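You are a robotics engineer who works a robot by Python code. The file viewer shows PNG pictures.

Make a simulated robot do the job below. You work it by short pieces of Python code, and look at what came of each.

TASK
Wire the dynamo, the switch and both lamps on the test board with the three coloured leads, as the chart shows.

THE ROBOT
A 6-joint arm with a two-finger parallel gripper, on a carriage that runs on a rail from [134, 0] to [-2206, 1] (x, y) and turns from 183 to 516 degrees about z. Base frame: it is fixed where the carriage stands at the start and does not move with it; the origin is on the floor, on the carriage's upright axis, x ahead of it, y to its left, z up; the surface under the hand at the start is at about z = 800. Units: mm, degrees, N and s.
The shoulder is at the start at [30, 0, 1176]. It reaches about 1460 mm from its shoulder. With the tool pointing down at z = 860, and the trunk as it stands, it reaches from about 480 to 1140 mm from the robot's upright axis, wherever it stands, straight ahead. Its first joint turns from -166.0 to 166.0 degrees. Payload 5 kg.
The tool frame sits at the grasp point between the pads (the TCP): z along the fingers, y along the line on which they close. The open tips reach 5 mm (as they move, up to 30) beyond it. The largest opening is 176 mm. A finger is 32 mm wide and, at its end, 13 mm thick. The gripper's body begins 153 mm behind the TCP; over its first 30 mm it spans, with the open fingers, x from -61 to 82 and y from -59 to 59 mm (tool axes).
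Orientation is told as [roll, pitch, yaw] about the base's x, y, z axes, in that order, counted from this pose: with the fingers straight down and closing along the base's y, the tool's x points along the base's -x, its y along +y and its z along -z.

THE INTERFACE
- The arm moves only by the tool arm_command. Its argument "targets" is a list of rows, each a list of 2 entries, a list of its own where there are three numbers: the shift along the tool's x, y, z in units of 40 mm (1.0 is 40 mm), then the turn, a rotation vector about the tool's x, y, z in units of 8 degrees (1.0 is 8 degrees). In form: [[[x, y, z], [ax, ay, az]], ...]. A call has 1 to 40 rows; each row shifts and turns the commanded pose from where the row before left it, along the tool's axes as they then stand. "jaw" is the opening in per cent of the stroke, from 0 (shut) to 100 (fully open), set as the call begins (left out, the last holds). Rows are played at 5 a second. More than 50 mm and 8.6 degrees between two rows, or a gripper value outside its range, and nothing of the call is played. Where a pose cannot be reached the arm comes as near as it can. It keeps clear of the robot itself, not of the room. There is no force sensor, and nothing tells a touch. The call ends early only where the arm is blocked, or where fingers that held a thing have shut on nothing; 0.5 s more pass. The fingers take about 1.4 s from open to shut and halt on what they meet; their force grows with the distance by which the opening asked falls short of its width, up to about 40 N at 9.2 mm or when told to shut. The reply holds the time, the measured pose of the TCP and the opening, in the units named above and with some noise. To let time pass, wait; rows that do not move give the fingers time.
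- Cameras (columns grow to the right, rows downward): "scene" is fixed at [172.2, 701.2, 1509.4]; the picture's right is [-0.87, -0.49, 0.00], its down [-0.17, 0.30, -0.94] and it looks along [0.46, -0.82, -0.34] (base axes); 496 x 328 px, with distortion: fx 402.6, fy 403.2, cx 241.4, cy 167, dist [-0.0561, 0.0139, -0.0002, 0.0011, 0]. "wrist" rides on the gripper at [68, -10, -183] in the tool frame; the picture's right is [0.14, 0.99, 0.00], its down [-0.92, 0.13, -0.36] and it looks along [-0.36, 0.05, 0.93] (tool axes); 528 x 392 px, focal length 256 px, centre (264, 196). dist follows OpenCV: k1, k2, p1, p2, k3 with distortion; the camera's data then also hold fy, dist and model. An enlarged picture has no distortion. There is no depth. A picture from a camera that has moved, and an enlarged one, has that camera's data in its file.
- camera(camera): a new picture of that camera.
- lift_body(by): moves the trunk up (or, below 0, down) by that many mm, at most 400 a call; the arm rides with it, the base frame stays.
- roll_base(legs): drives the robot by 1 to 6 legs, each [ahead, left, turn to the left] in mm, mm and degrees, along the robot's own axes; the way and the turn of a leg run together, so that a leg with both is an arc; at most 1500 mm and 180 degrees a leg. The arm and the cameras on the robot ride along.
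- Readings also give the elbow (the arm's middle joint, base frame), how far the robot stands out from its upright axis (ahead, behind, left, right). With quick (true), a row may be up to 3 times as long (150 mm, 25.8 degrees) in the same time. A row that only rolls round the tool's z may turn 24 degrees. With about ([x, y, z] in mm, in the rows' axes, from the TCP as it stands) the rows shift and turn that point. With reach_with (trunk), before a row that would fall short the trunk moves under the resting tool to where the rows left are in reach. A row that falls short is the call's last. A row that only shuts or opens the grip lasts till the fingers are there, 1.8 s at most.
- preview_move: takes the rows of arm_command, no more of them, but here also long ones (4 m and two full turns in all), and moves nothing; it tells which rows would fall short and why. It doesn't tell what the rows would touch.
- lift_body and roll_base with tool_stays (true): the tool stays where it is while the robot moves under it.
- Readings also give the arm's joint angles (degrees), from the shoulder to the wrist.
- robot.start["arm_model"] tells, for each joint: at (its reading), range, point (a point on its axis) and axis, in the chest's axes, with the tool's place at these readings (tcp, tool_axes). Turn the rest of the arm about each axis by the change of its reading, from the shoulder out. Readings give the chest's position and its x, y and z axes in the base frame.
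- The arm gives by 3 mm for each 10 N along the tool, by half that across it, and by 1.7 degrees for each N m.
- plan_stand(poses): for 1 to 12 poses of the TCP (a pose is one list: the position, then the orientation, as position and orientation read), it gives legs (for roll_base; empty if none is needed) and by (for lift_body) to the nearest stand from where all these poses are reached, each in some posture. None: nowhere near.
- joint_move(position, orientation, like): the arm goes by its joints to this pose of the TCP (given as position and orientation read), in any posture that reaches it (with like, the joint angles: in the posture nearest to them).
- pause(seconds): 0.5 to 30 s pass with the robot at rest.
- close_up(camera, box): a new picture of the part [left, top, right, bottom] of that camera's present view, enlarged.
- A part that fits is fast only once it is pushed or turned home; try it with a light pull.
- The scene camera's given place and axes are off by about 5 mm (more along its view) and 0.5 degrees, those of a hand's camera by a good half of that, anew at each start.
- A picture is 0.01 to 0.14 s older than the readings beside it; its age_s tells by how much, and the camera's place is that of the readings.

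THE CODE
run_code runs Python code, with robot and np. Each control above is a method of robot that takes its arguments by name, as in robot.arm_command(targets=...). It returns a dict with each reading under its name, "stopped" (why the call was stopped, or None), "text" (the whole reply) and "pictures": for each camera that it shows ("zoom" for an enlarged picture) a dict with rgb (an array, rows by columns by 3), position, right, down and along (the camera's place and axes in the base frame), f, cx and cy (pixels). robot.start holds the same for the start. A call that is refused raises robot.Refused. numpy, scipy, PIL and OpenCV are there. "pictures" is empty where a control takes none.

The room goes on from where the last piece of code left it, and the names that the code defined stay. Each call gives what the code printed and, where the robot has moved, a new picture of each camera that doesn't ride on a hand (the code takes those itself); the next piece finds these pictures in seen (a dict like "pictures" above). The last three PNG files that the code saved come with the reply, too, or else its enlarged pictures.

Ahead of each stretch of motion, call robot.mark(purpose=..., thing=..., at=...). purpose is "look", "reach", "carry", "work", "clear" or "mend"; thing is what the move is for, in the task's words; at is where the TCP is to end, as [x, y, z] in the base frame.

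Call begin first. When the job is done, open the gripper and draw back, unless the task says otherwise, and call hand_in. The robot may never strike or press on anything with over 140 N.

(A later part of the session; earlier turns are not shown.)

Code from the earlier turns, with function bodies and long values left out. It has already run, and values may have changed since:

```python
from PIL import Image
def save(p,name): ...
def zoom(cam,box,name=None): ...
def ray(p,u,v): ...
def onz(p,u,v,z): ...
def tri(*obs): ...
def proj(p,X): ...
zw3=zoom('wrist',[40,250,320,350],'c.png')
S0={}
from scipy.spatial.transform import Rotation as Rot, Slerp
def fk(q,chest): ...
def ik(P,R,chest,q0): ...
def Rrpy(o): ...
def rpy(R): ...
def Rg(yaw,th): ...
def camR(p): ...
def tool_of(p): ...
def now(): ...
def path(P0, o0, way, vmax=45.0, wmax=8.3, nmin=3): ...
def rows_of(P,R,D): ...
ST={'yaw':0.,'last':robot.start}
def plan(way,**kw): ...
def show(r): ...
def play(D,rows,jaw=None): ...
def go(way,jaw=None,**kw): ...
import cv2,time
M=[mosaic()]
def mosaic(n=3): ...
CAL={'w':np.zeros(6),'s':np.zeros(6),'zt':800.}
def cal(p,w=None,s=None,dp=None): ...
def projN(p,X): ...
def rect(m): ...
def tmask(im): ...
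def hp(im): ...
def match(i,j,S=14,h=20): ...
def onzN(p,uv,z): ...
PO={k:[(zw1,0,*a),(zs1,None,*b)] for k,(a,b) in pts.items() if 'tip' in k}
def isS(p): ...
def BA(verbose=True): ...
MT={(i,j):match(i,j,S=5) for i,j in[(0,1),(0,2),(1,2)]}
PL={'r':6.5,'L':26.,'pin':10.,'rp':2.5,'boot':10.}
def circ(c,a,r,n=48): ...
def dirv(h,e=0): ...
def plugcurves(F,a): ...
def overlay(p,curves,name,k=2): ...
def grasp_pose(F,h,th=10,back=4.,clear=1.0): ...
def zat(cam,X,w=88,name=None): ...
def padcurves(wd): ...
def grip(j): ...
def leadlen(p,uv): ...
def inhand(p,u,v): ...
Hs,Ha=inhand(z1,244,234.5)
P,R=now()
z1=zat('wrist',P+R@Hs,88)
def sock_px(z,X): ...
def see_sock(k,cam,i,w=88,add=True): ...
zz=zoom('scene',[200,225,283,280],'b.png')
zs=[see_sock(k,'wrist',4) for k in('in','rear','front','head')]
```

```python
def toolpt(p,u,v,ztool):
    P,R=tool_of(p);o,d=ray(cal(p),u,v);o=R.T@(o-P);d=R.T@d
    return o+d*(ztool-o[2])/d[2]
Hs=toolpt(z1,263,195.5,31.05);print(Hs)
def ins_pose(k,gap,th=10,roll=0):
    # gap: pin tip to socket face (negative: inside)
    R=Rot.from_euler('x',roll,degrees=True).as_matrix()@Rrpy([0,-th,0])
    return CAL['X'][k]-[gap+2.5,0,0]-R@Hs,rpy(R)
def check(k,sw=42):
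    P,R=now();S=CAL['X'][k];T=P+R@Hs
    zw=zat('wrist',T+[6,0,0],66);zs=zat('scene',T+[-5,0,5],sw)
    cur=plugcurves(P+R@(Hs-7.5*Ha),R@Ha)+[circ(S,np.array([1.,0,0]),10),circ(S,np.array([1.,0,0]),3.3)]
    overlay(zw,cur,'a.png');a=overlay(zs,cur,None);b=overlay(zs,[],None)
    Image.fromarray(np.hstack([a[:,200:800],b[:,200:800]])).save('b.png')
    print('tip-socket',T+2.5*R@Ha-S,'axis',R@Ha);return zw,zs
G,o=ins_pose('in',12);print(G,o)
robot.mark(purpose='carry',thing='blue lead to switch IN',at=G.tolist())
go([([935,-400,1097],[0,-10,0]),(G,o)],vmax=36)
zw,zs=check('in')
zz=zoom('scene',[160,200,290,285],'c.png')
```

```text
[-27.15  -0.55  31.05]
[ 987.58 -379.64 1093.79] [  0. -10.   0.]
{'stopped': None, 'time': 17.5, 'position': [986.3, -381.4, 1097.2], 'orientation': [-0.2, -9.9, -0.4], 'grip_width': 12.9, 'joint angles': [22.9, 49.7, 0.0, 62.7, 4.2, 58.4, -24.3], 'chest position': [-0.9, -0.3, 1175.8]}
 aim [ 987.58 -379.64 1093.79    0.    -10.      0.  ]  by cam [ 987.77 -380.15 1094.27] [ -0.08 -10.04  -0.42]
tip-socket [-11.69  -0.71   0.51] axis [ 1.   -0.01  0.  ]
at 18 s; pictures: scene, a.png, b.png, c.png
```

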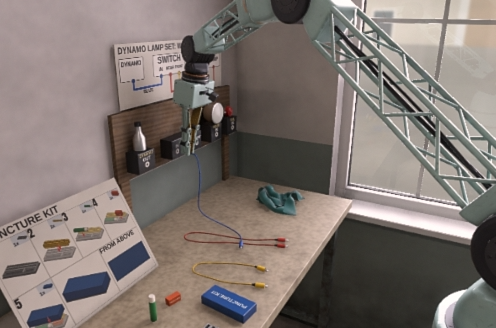

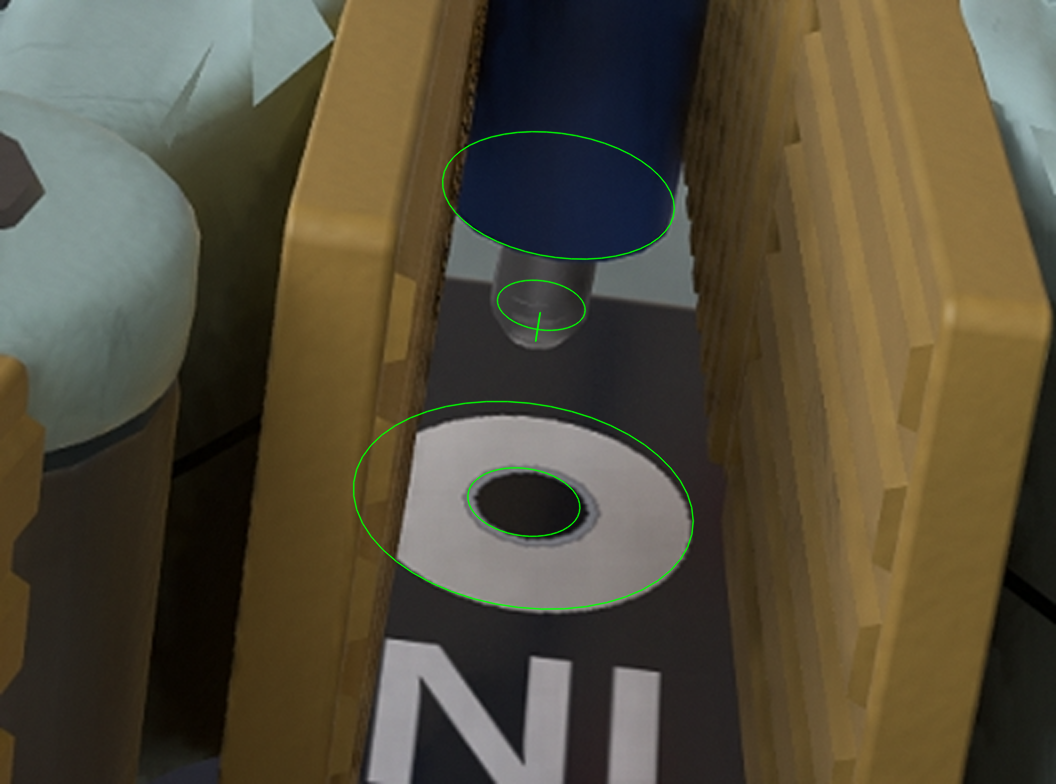

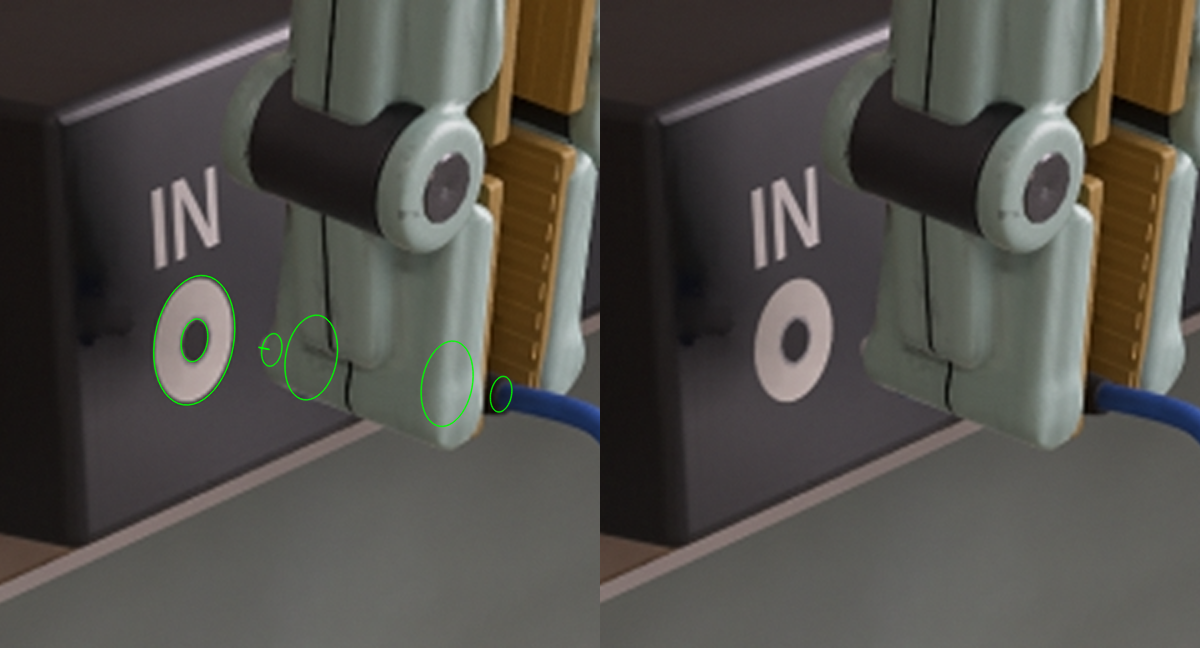

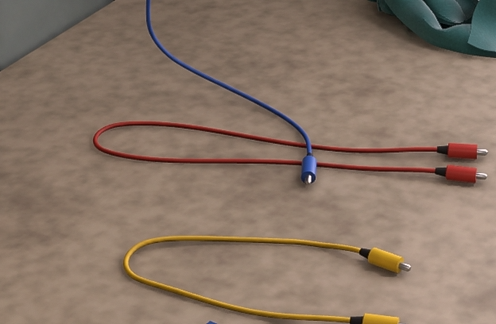

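```python
def nudge(steps,jaw=None,o=None):
    # steps: base-frame shifts, one per row
    P,R=now();o0=rpy(R);o0[2]+=360*round((ST['yaw']-o0[2])/360)
    D=np.array([np.r_[P+d,o0 if o is None else o] for d in np.cumsum(np.array(steps,float),axis=0)])
    return play(D,rows_of(P,R,D),jaw)
robot.mark(purpose='work',thing='blue plug into switch IN',at=ins_pose('in',-10)[0].tolist())
nudge([[4,0.7,-0.1],[4,0.4,-0.1],[3.5,0,0],[3.2,0,0]])
zw,zs=check('in')
```

```text
{'stopped': None, 'time': 19.0, 'position': [1002.3, -379.5, 1094.9], 'orientation': [-0.5, -9.9, -0.3], 'grip_width': 12.9, 'joint angles': [22.3, 51.2, 0.0, 59.6, 3.7, 60.0, -23.6], 'chest position': [-1.0, -0.2, 1175.9]}
 aim [1002.58 -378.96 1094.08   -0.08  -10.05   -0.41]  by cam [1003.44 -379.41 1095.07] [-0.4  -9.9  -0.43]
tip-socket [ 3.81 -0.25  1.22] axis [ 1.   -0.01 -0.  ]
at 19 s; pictures: scene, a.png, b.png
```

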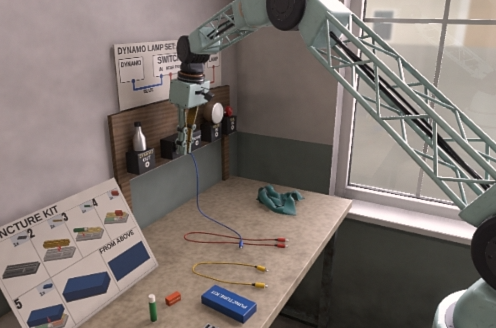

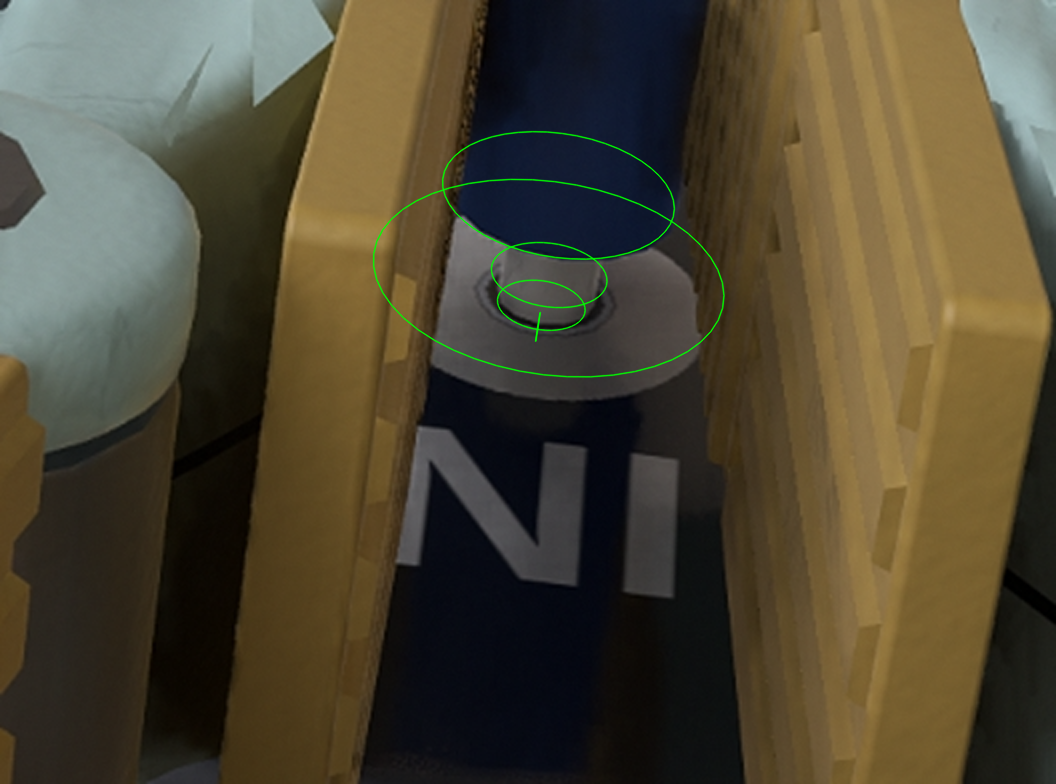

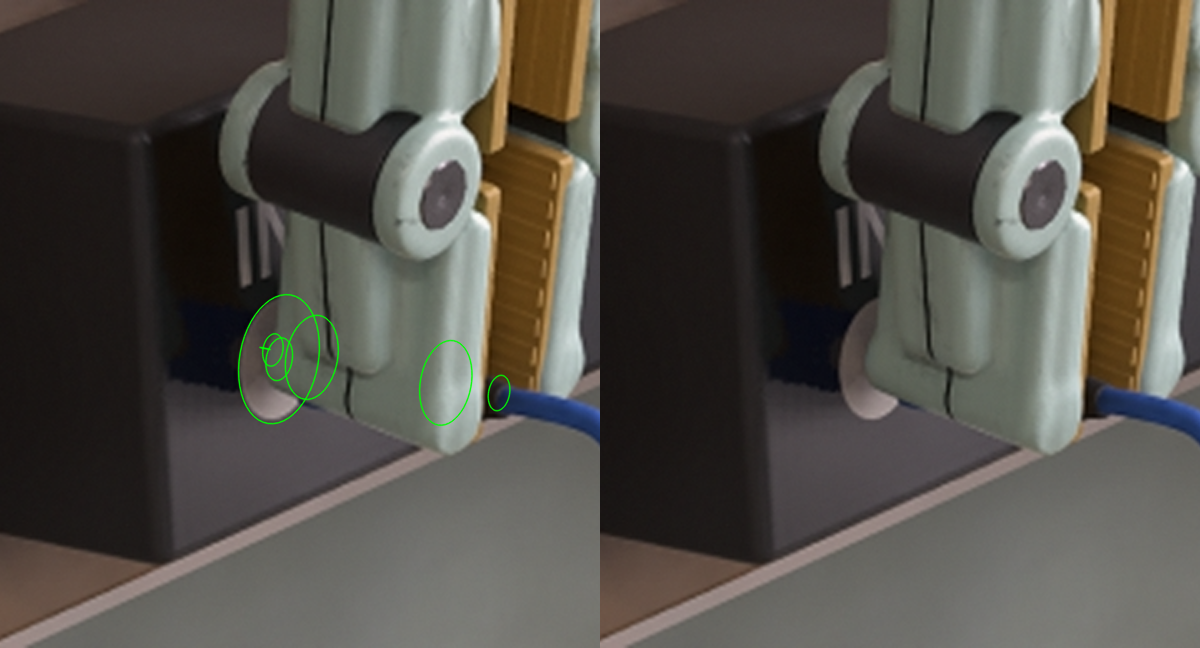

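```python
zA=zw
nudge([[3,0,0],[3,0,0],[2,0,0],[2,0,0]])
zw,zs=check('in');zB=zw
```

```text
{'stopped': None, 'time': 19.9, 'position': [1009.8, -379.4, 1095.5], 'orientation': [-0.4, -9.4, -0.3], 'grip_width': 12.9, 'joint angles': [22.2, 52.3, 0.0, 57.2, 3.5, 61.8, -23.3], 'chest position': [-1.2, -0.2, 1175.8]}
 aim [1013.44 -379.41 1095.07   -0.4    -9.9    -0.43]  by cam [1010.08 -379.76 1094.99] [-0.29 -9.31 -0.14]
tip-socket [10.18 -0.36  0.79] axis [ 1.   -0.   -0.01]
at 20 s; pictures: scene, a.png, b.png
```

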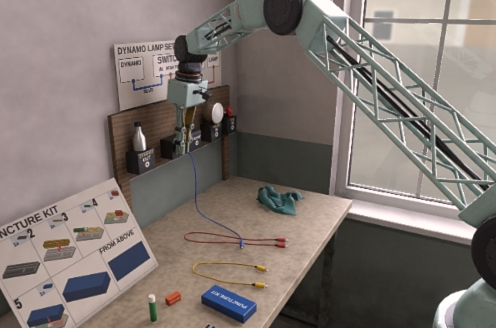

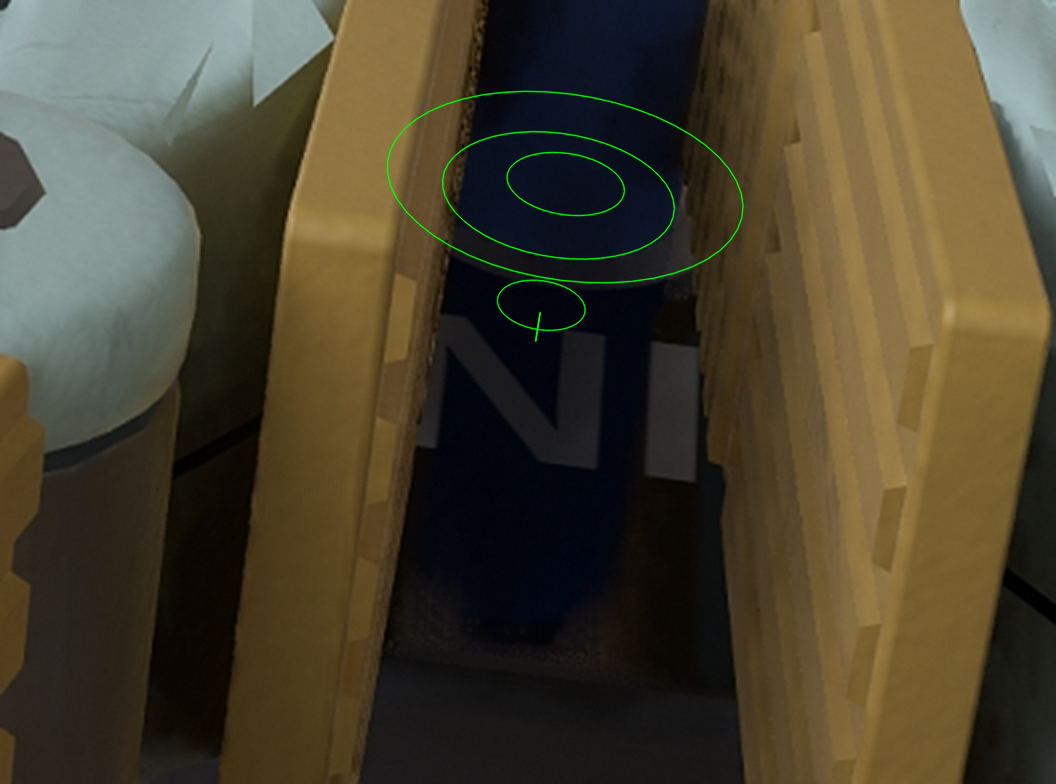

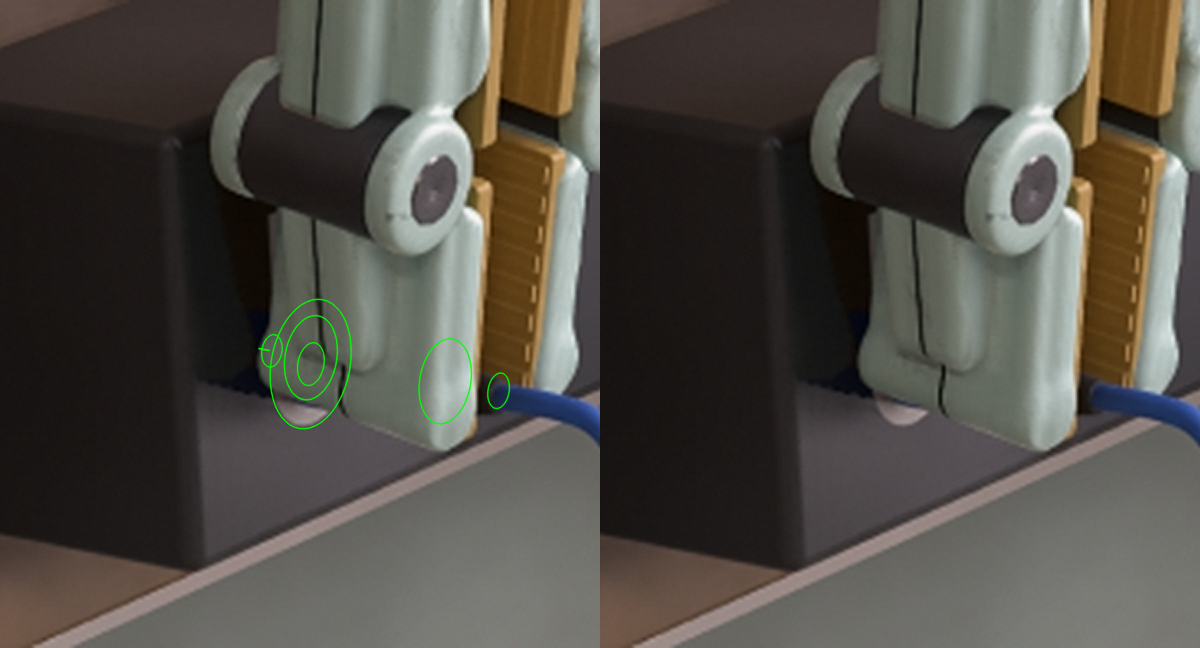

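```python
def strip(zl,name,g=0.55):
    ims=[cv2.resize((255*(np.asarray(z['rgb'])[20:300,190:380]/255.)**g).astype(np.uint8),None,fx=2,fy=2,interpolation=cv2.INTER_CUBIC) for z in zl]
    Image.fromarray(np.hstack(ims)).save(name)
def shift(za,zb,box):
    x0,y0,x1,y1=box;S=25
    A=cv2.GaussianBlur(np.asarray(za['rgb']).astype(np.float32),(0,0),1);B=cv2.GaussianBlur(np.asarray(zb['rgb']).astype(np.float32),(0,0),1)
    c=cv2.matchTemplate(B[y0-S:y1+S,x0-8:x1+8],A[y0:y1,x0:x1],cv2.TM_CCOEFF_NORMED);v,u=np.unravel_index(c.argmax(),c.shape)
    return int(u-8),int(v-S),round(float(c.max()),2)
robot.mark(purpose='work',thing='light pull on blue plug in switch IN',at=ins_pose('in',-9)[0].tolist())
nudge([[-2,0,0],[-1.6,0,0]])
zw,zs=check('in');zC=zw
print('label shift px (7.5 px = 1 mm)',shift(zB,zC,(235,160,335,245)));strip([zA,zB,zC],'c.png')
```

```text
{'stopped': None, 'time': 20.7, 'position': [1009.5, -379.4, 1095.2], 'orientation': [-0.5, -10.1, -0.2], 'grip_width': 12.9, 'joint angles': [22.2, 51.8, 0.0, 58.3, 3.7, 60.5, -23.6], 'chest position': [-0.7, -0.3, 1175.8]}
 aim [1006.48 -379.76 1094.99   -0.29   -9.31   -0.14]  by cam [1009.43 -380.11 1094.98] [ -0.43 -10.08  -0.15]
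tip-socket [ 9.88 -0.8   1.24] axis [ 1. -0.  0.]
label shift px (7.5 px = 1 mm) (0, 2, 0.99)
at 21 s; pictures: scene, a.png, b.png, c.png
```

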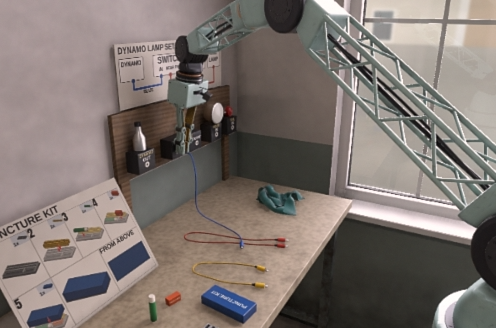

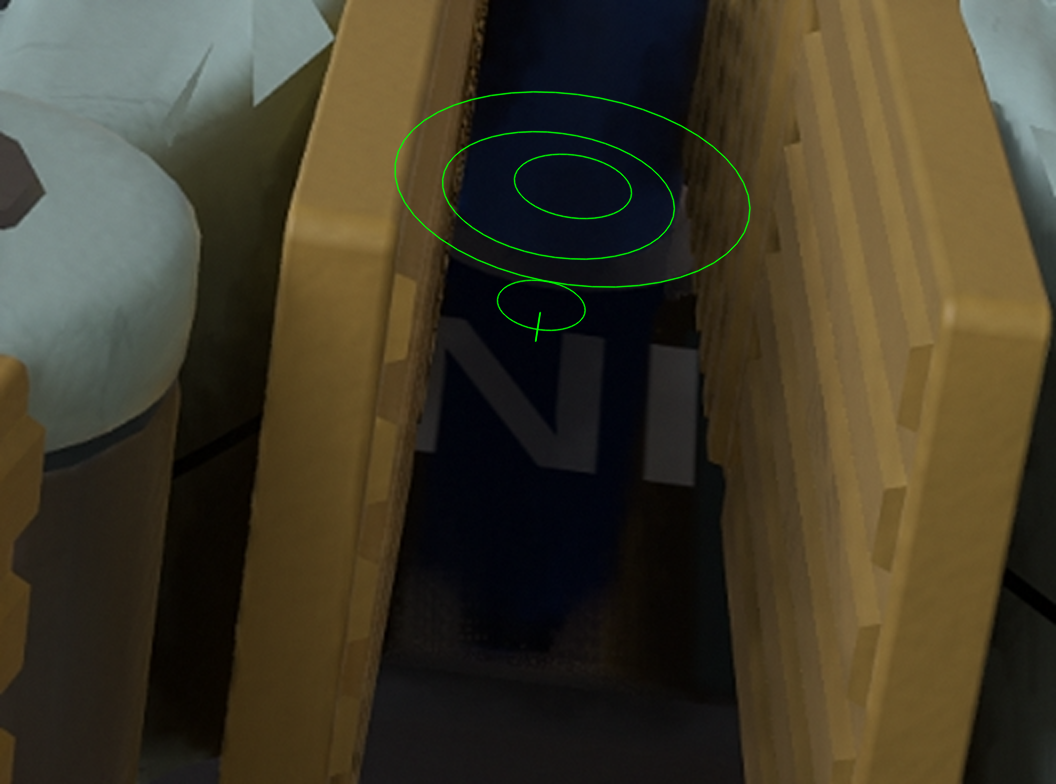

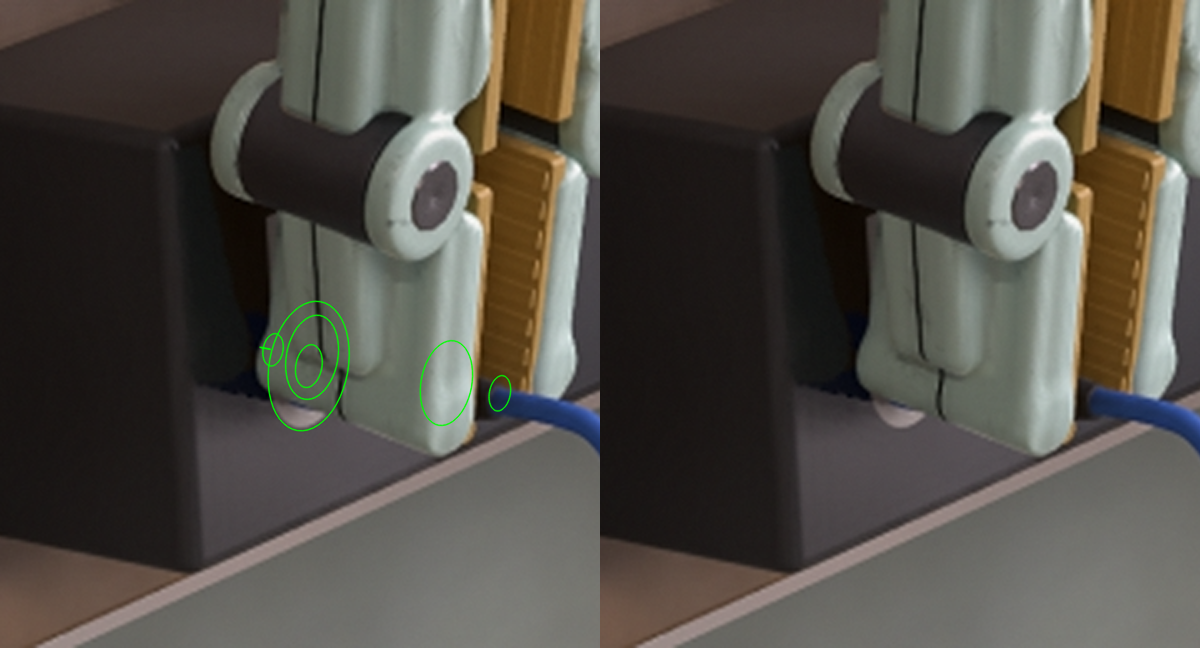

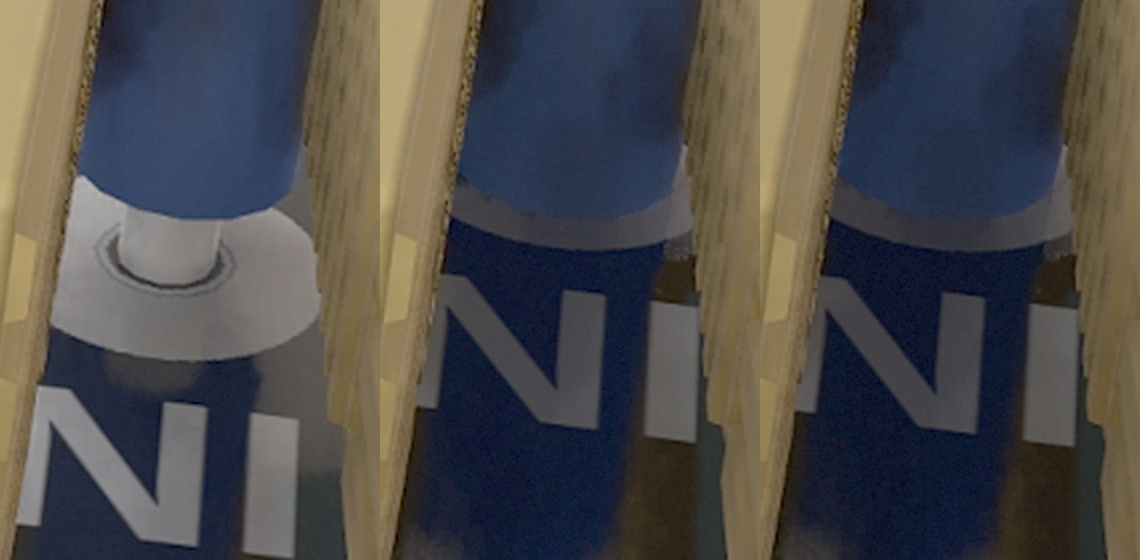

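```python
nudge([[-0.8,0,0]])
zw,zs=check('in');zD=zw
print('label shift px (7.5 px = 1 mm)',shift(zB,zD,(235,160,335,245)));strip([zB,zC,zD],'a.png')
zb2=zat('scene',[738,-315,806],42,'b.png')
```

```text
{'stopped': None, 'time': 21.0, 'position': [1009.5, -379.4, 1095.2], 'orientation': [-0.5, -10.0, -0.2], 'grip_width': 12.9, 'joint angles': [22.2, 51.8, 0.0, 58.2, 3.7, 60.6, -23.5], 'chest position': [-0.7, -0.3, 1175.8]}
 aim [1008.63 -380.11 1094.98   -0.43  -10.08   -0.15]  by cam [1009.42 -380.19 1094.91] [ -0.44 -10.04  -0.18]
tip-socket [ 9.85 -0.89  1.14] axis [ 1. -0.  0.]
label shift px (7.5 px = 1 mm) (-1, 2, 0.99)
at 21 s; pictures: scene, a.png, b.png
```

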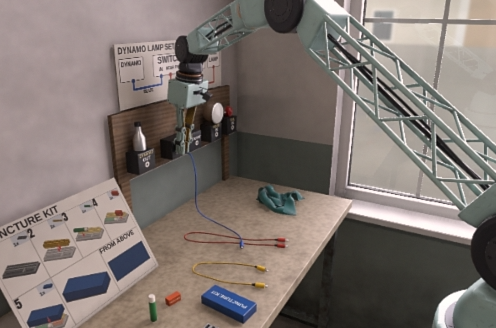

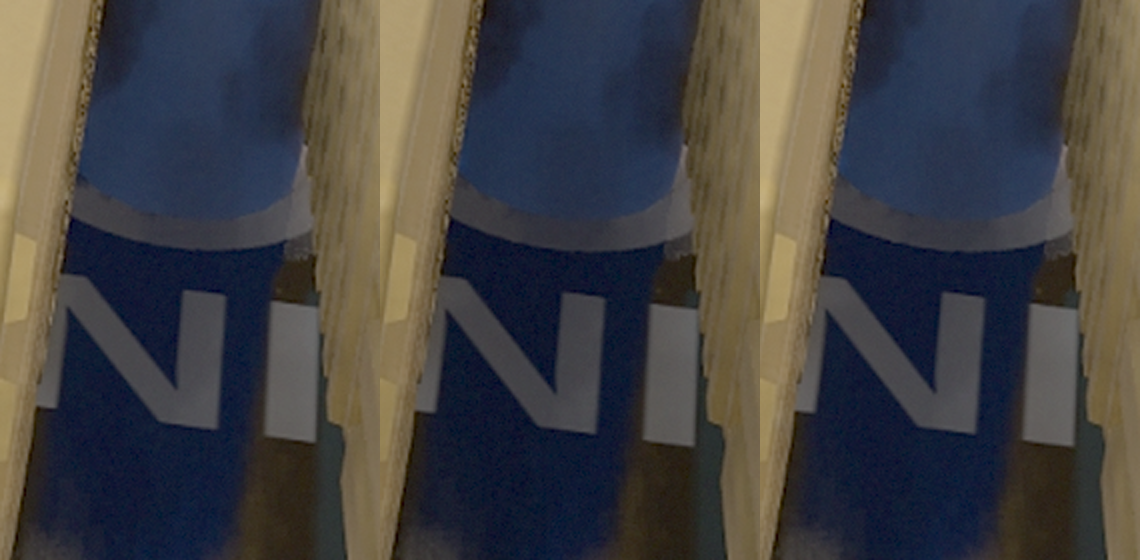

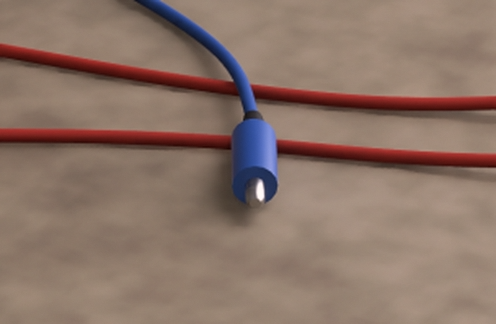

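```python
P,R=now();print(P,rpy(R))
robot.mark(purpose='clear',thing='blue plug in switch IN',at=[975,-380,1135])
grip(17)
zE=zat('wrist',P+R@Hs+[6,0,0],66);strip([zD,zE],'c.png')
F=np.array([736,-308,805.5]);G,o=grasp_pose(F,112)
robot.mark(purpose='reach',thing='blue lead, second plug',at=G.tolist())
go([([995,-380,1145],[0,-10,0]),([780,-345,1130],[0,-10,75]),(G+[0,0,70],o)],vmax=40)
M.append(mosaic());save(M[-1],'a.png')
zb2=zat('scene',[738,-315,806],42);zw2_=zat('wrist',[740,-318,806],66);zi=zat('scene',CAL['X']['in']-[15,0,0],42)
def row(zl,name):
    H=max(np.asarray(z['rgb'] if isinstance(z,dict) else z).shape[0] for z in zl)
    ims=[np.asarray(z['rgb'] if isinstance(z,dict) else z).astype(np.uint8) for z in zl]
    Image.fromarray(np.hstack([np.pad(i,((0,H-i.shape[0]),(0,0),(0,0))) for i in ims])).save(name)
row([zw2_,zb2,zi],'b.png')
```

```text
[1009.42 -380.19 1094.91] [ -0.44 -10.04  -0.18]
{'stopped': None, 'time': 21.8, 'position': [1007.5, -379.8, 1094.9], 'orientation': [-0.5, -10.1, -0.2], 'grip_width': 29.5, 'joint angles': [22.3, 51.7, 0.0, 58.5, 3.8, 60.3, -23.6], 'chest position': [-0.8, -0.3, 1175.8]}
[1007.71 -380.12 1094.41] [ -0.39 -10.09  -0.34]
{'stopped': None, 'time': 25.7, 'position': [745.6, -332.6, 902.5], 'orientation': [0.2, -10.3, 112.2], 'grip_width': 29.5, 'joint angles': [27.7, 48.1, 0.0, 94.6, 9.0, 45.8, -146.7], 'chest position': [-0.9, -0.3, 1175.9]}
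 aim [ 745.31 -331.05  901.6     0.    -10.    112.  ]  by cam [ 745.28 -332.45  900.53] [  0.35 -10.38 112.2 ]
at 26 s; pictures: scene, c.png, a.png, b.png
```

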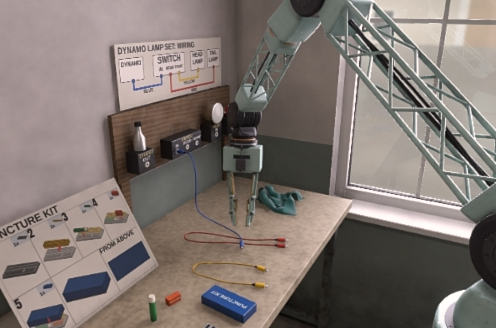

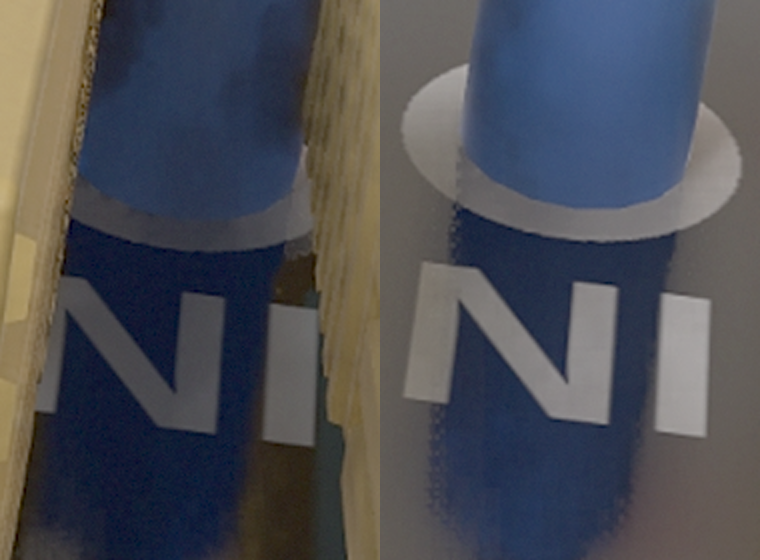

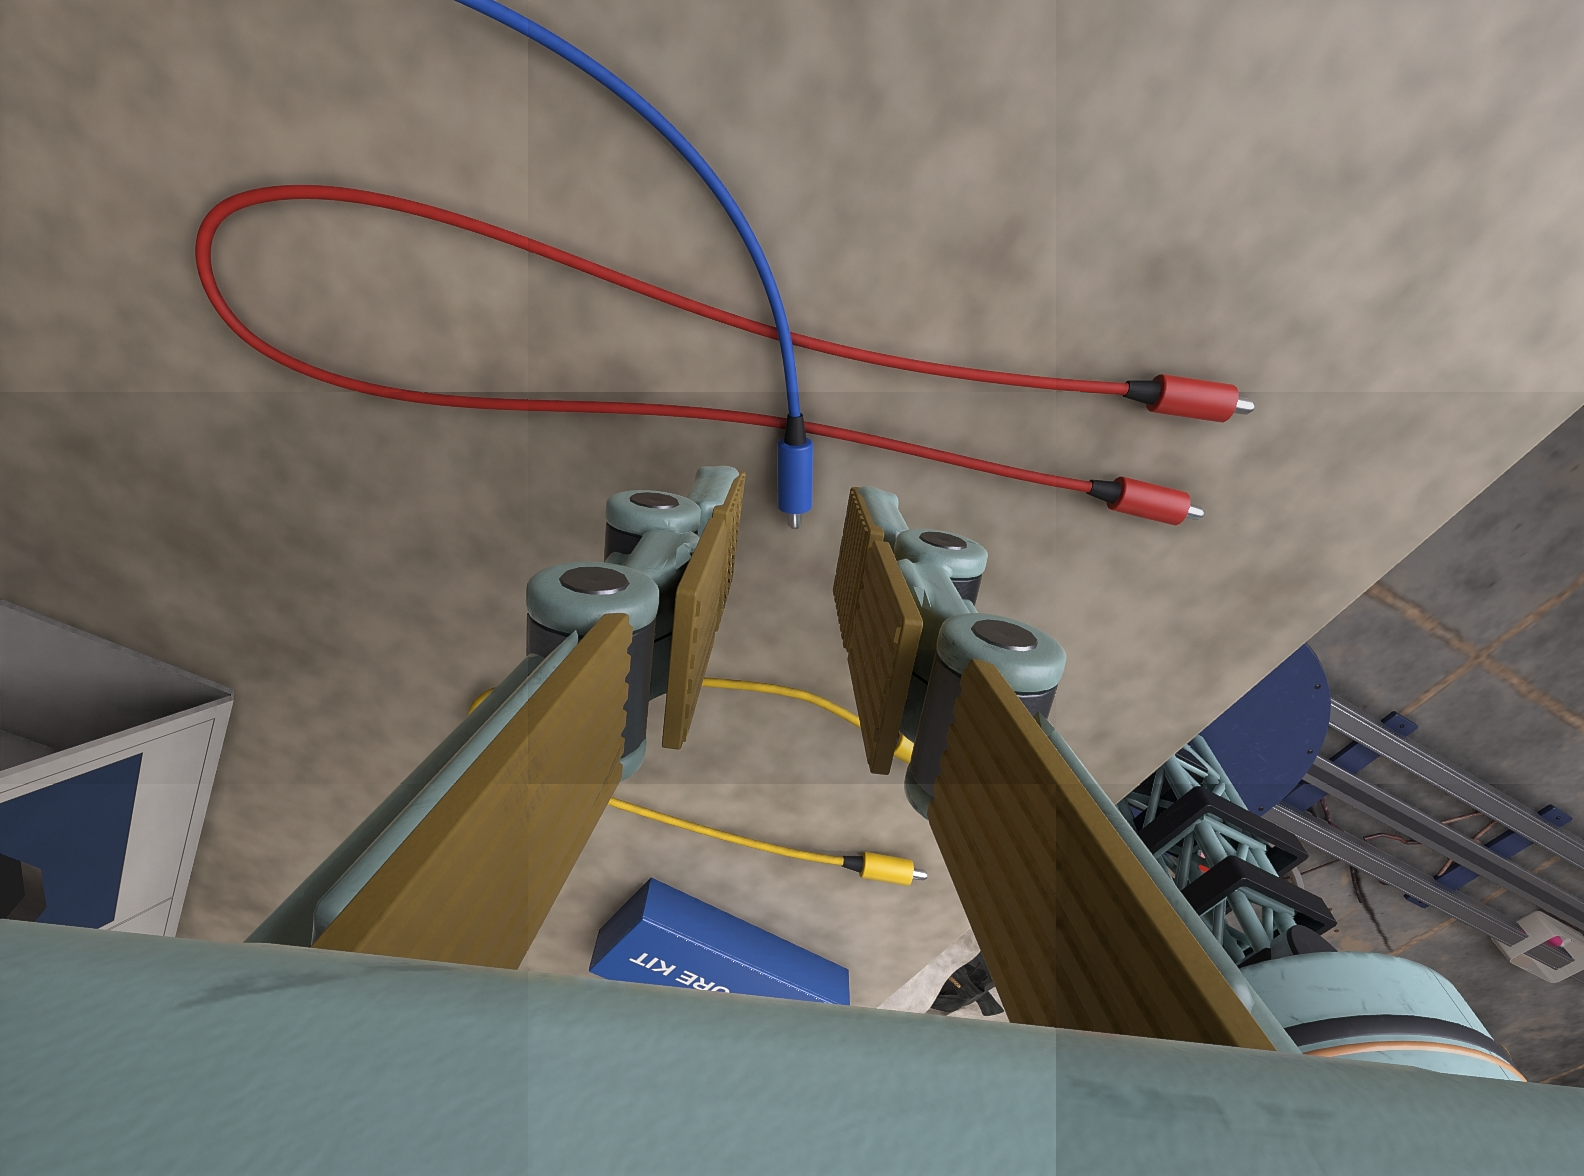

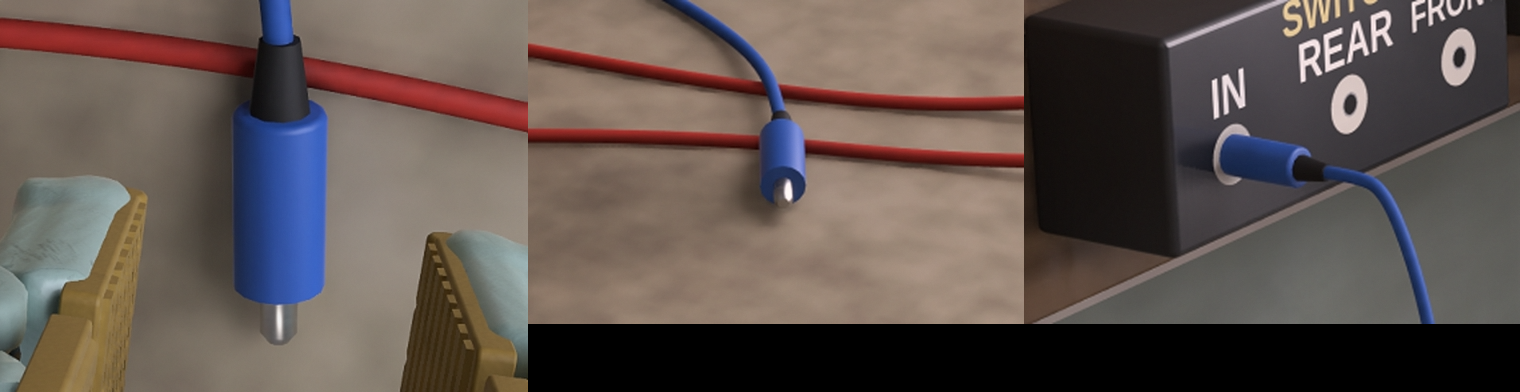

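```python
PL['rp']=2.8
cw,cs_=cal(zw2_),cal(zb2)
A=tri((cw,279,283),(cs_,255.5,185));B=tri((cw,279,40),(cs_,253,118));T=tri((cw,279,345),(cs_,256,200))
print(A,B,T);d=A[0]-B[0];print(np.linalg.norm(d),np.degrees(np.arctan2(d[1],d[0])),np.degrees(np.arcsin(d[2]/np.linalg.norm(d))))
F=A[0];a=d/np.linalg.norm(d);h=np.degrees(np.arctan2(d[1],d[0]))
for uv in[(10,36),(130,45),(240,62),(330,76),(420,93),(520,115)]:
    X=onz(cw,*uv,CAL['zt']+2.3)-F;print('red behind',-X@dirv(h),'side',X@dirv(h+90))
print('red h',tri((cw,279,68),(cs_,254,145)))
row([overlay(zw2_,plugcurves(F,a),None)[:,300:800],overlay(zb2,plugcurves(F,a),None,4)[300:1000,750:1300]],'a.png')
```

```text
(array([ 731.33, -307.22,  805.01]), [0.0, 0.0]) (array([ 749.35, -338.01,  805.68]), [0.0, 0.0]) (array([ 726.59, -299.11,  805.87]), [0.1, 0.1])
35.68472280118084 120.34142568329284 -1.0756177601775336
red behind 34.39973721363133 side -36.251538015393315
red behind 33.26897076819056 side -20.145290137768093
red behind 31.006983044216025 side -5.363938053873797
red behind 29.132474469985 side 6.8017678177598215
red behind 26.821735042474526 side 19.049153222870505
red behind 23.7886178685457 side 32.78680277485591
red h (array([ 746.37, -332.99,  800.16]), [0.2, 0.2])
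at 26 s; pictures: a.png
```

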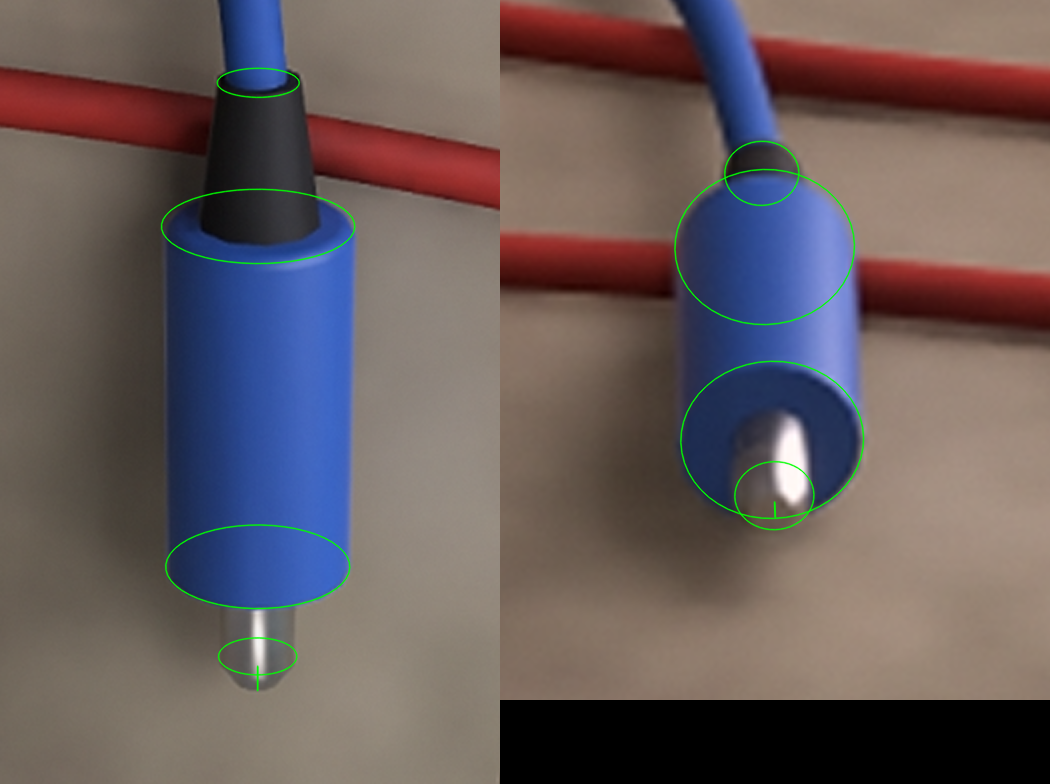

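```python
G,o=grasp_pose(F,h);ah=dirv(h)
robot.mark(purpose='reach',thing='blue lead, second plug',at=G.tolist())
G1=G+16.5*ah
P,R=now();D=path(P,rpy(R),[(G1+[0,0,35],o),(G1+[0,0,0.3],o)],vmax=25)
D=np.vstack([D,[np.r_[G+s*ah,o] for s in(15.5,10,3,-3,-3,0)]])
play(D,rows_of(P,R,D))
def look_grasp(F,h,wd=30):
    z1=zat('wrist',F-12*dirv(h),110);z2=zat('scene',F-12*dirv(h)+[0,0,10],42)
    overlay(z1,plugcurves(F,dirv(h))+padcurves(wd),'a.png');overlay(z2,plugcurves(F,dirv(h))+padcurves(wd),'b.png');return z1,z2
z1,z2=look_grasp(F,h)
```

```text
{'stopped': None, 'time': 28.1, 'position': [745.8, -328.9, 833.8], 'orientation': [-0.1, -9.5, 120.2], 'grip_width': 29.5, 'joint angles': [26.9, 52.5, 0.0, 95.1, 8.0, 40.5, -153.5], 'chest position': [-0.9, -0.2, 1175.8]}
 aim [ 743.88 -328.68  831.6     0.    -10.    120.34]  by cam [ 745.12 -329.52  832.54] [  0.    -9.43 120.24]
at 28 s; pictures: scene, a.png, b.png
```

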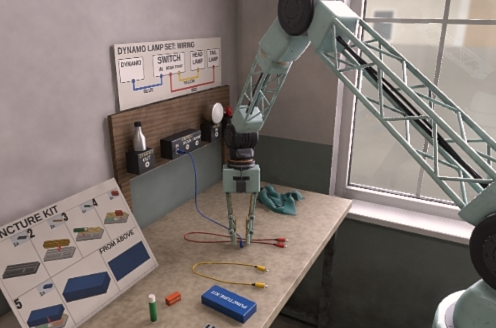

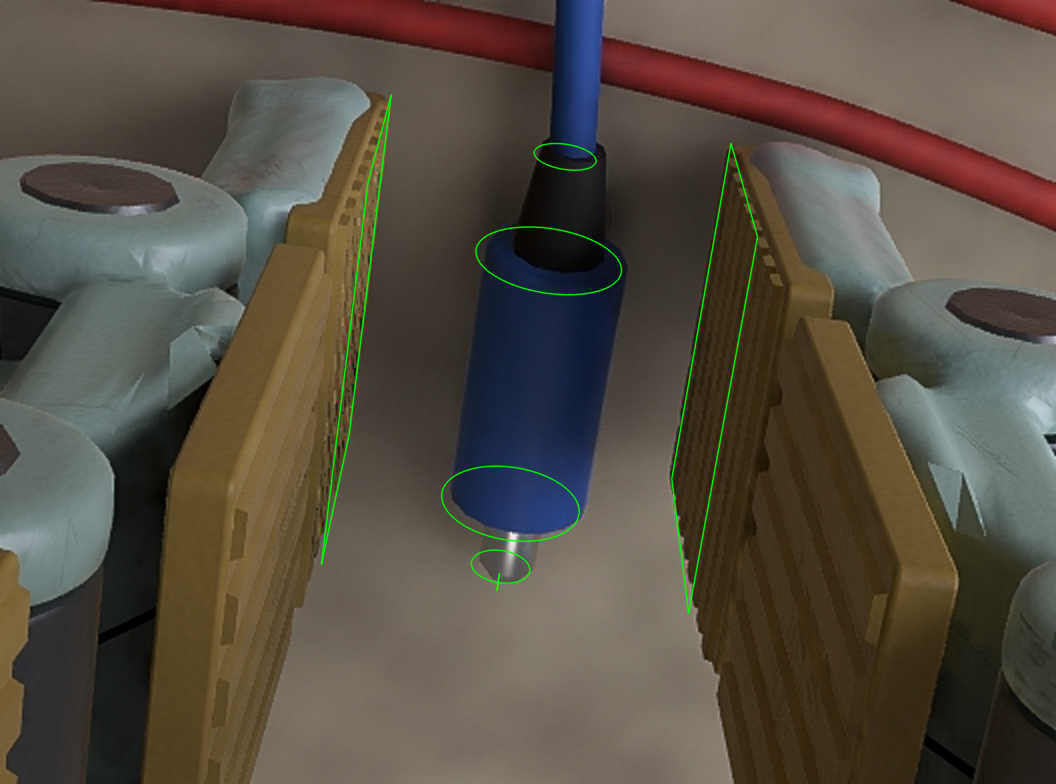

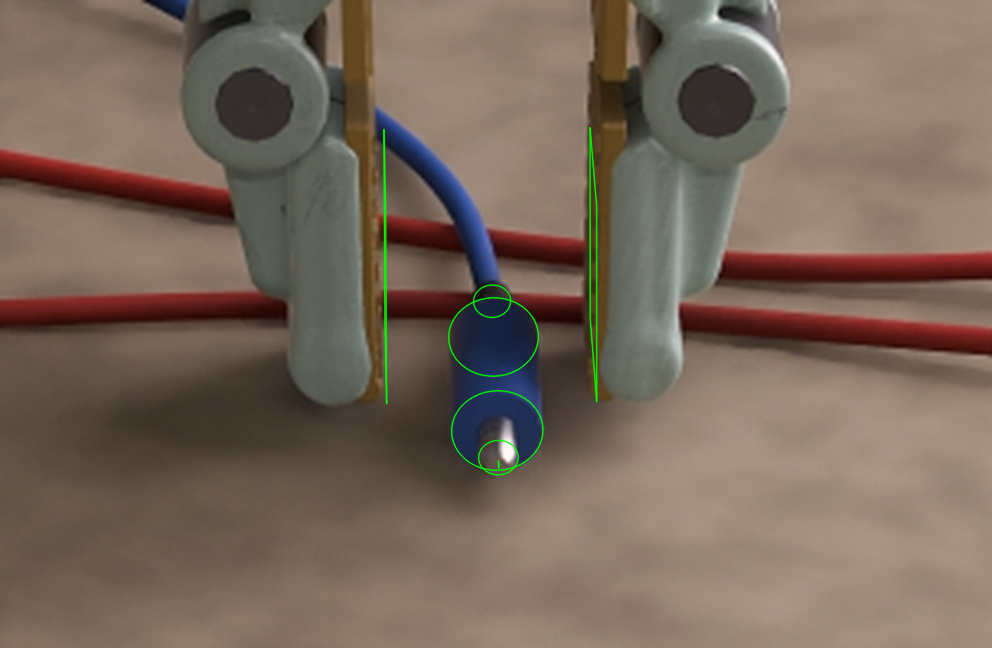

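```python
nudge([[0,0,-1.0],[0,0,0],[0,0,0]],jaw=0)
def pinview():
    P,R=now();z=zat('wrist',P+R@np.array([-27.15,-0.55,31.05]),66);return z
zp=pinview();P,R=now()
a_=overlay(zp,plugcurves(P+R@(Hs-7.5*Ha),R@Ha),'a.png')
z2=zat('scene',F+[0,0,10],42);overlay(z2,plugcurves(P+R@(Hs-7.5*Ha),R@Ha)+padcurves(13),'b.png');
```

```text
{'stopped': None, 'time': 28.8, 'position': [746.1, -329.7, 832.5], 'orientation': [0.0, -9.5, 120.2], 'grip_width': 12.2, 'joint angles': [26.9, 52.6, 0.0, 95.1, 8.0, 40.5, -153.5], 'chest position': [-0.8, -0.3, 1175.8]}
 aim [ 745.12 -329.52  831.54    0.     -9.43  120.24]  by cam [ 745.14 -328.17  832.13] [  0.1   -9.54 120.2 ]
at 29 s; pictures: scene, a.png, b.png
```

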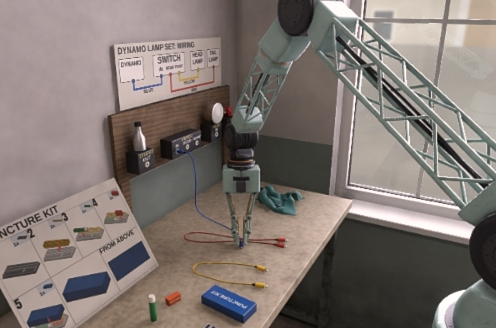

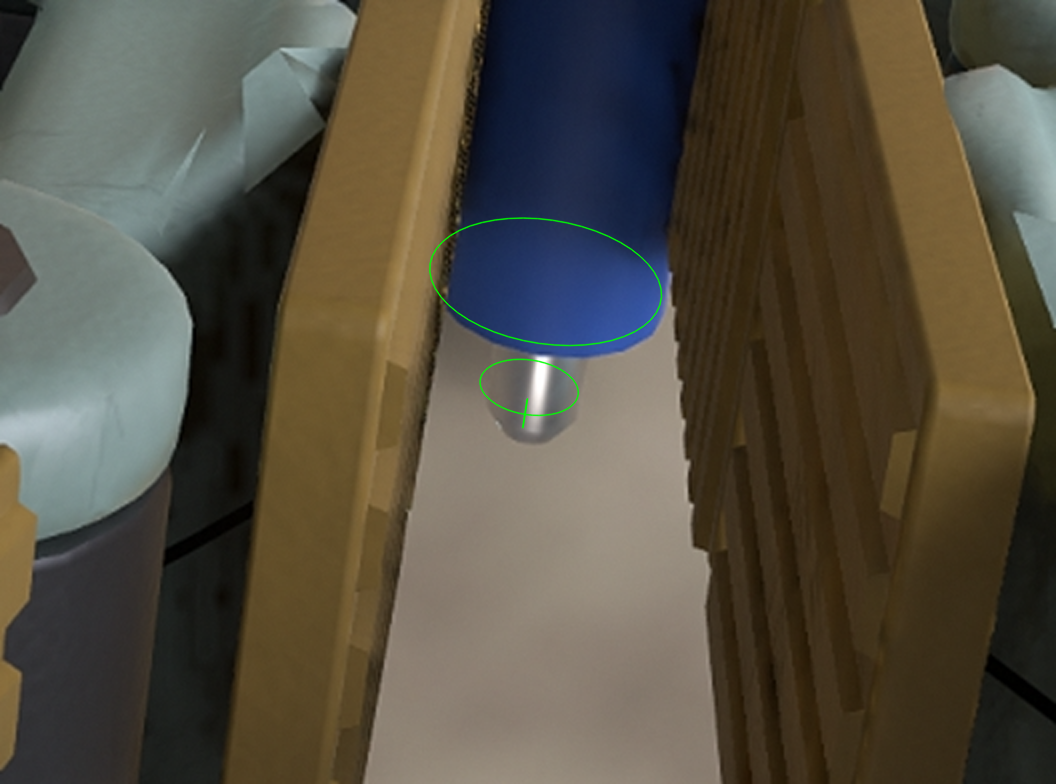

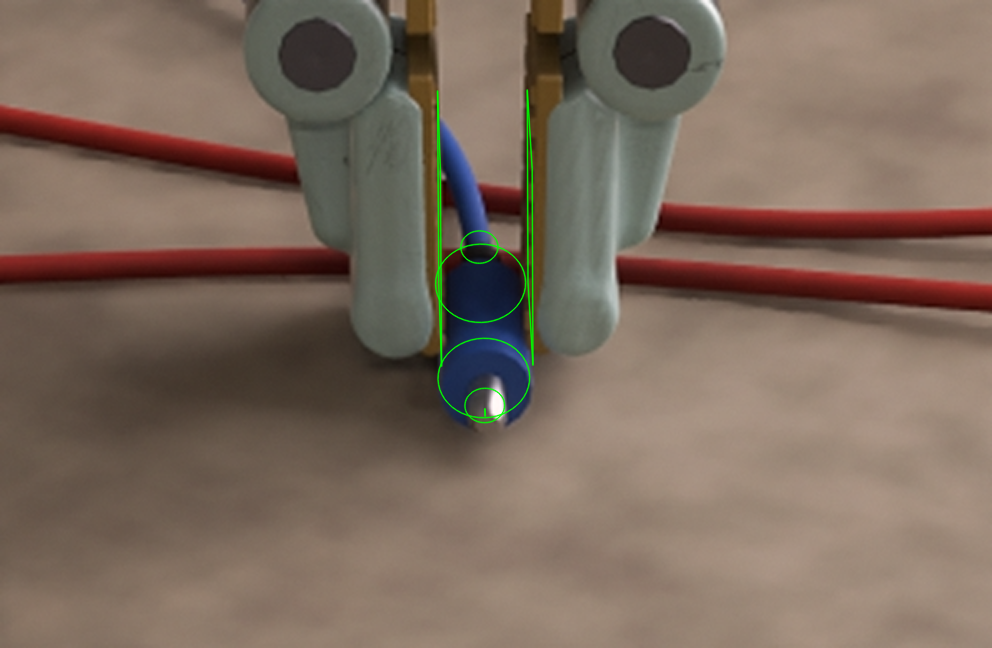

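```python
Hs,Ha=inhand(zp,267.5,198.5);print(Hs,Ha)
CAL['X']['dyn']=np.array([1034.3,-220.3,1068.0])
G,o=ins_pose('dyn',10,th=9.7);print(G,o)
robot.mark(purpose='carry',thing='blue lead to dynamo OUT',at=G.tolist())
go([([746,-328,950],[0,-10,112]),([840,-250,1095],[0,-10,20]),([935,G[1],G[2]],o),(G,o)],vmax=38)
zw,zs=check('dyn')
```

```text
[-27.77  -0.11  31.81] [-0.99 -0.    0.17]
[ 989.07 -220.19 1094.68] [ 0.  -9.7  0. ]
{'stopped': None, 'time': 33.1, 'position': [987.5, -219.8, 1097.4], 'orientation': [0.3, -10.0, 0.3], 'grip_width': 12.2, 'joint angles': [13.8, 44.8, 0.0, 73.0, 3.3, 52.5, -15.8], 'chest position': [-0.9, -0.3, 1175.9]}
 aim [ 989.07 -220.19 1094.68    0.     -9.7     0.  ]  by cam [ 987.26 -219.54 1097.4 ] [  0.37 -10.08   0.16]
tip-socket [-11.63   0.96   2.96] axis [1.   0.   0.01]
at 33 s; pictures: scene, a.png, b.png
```

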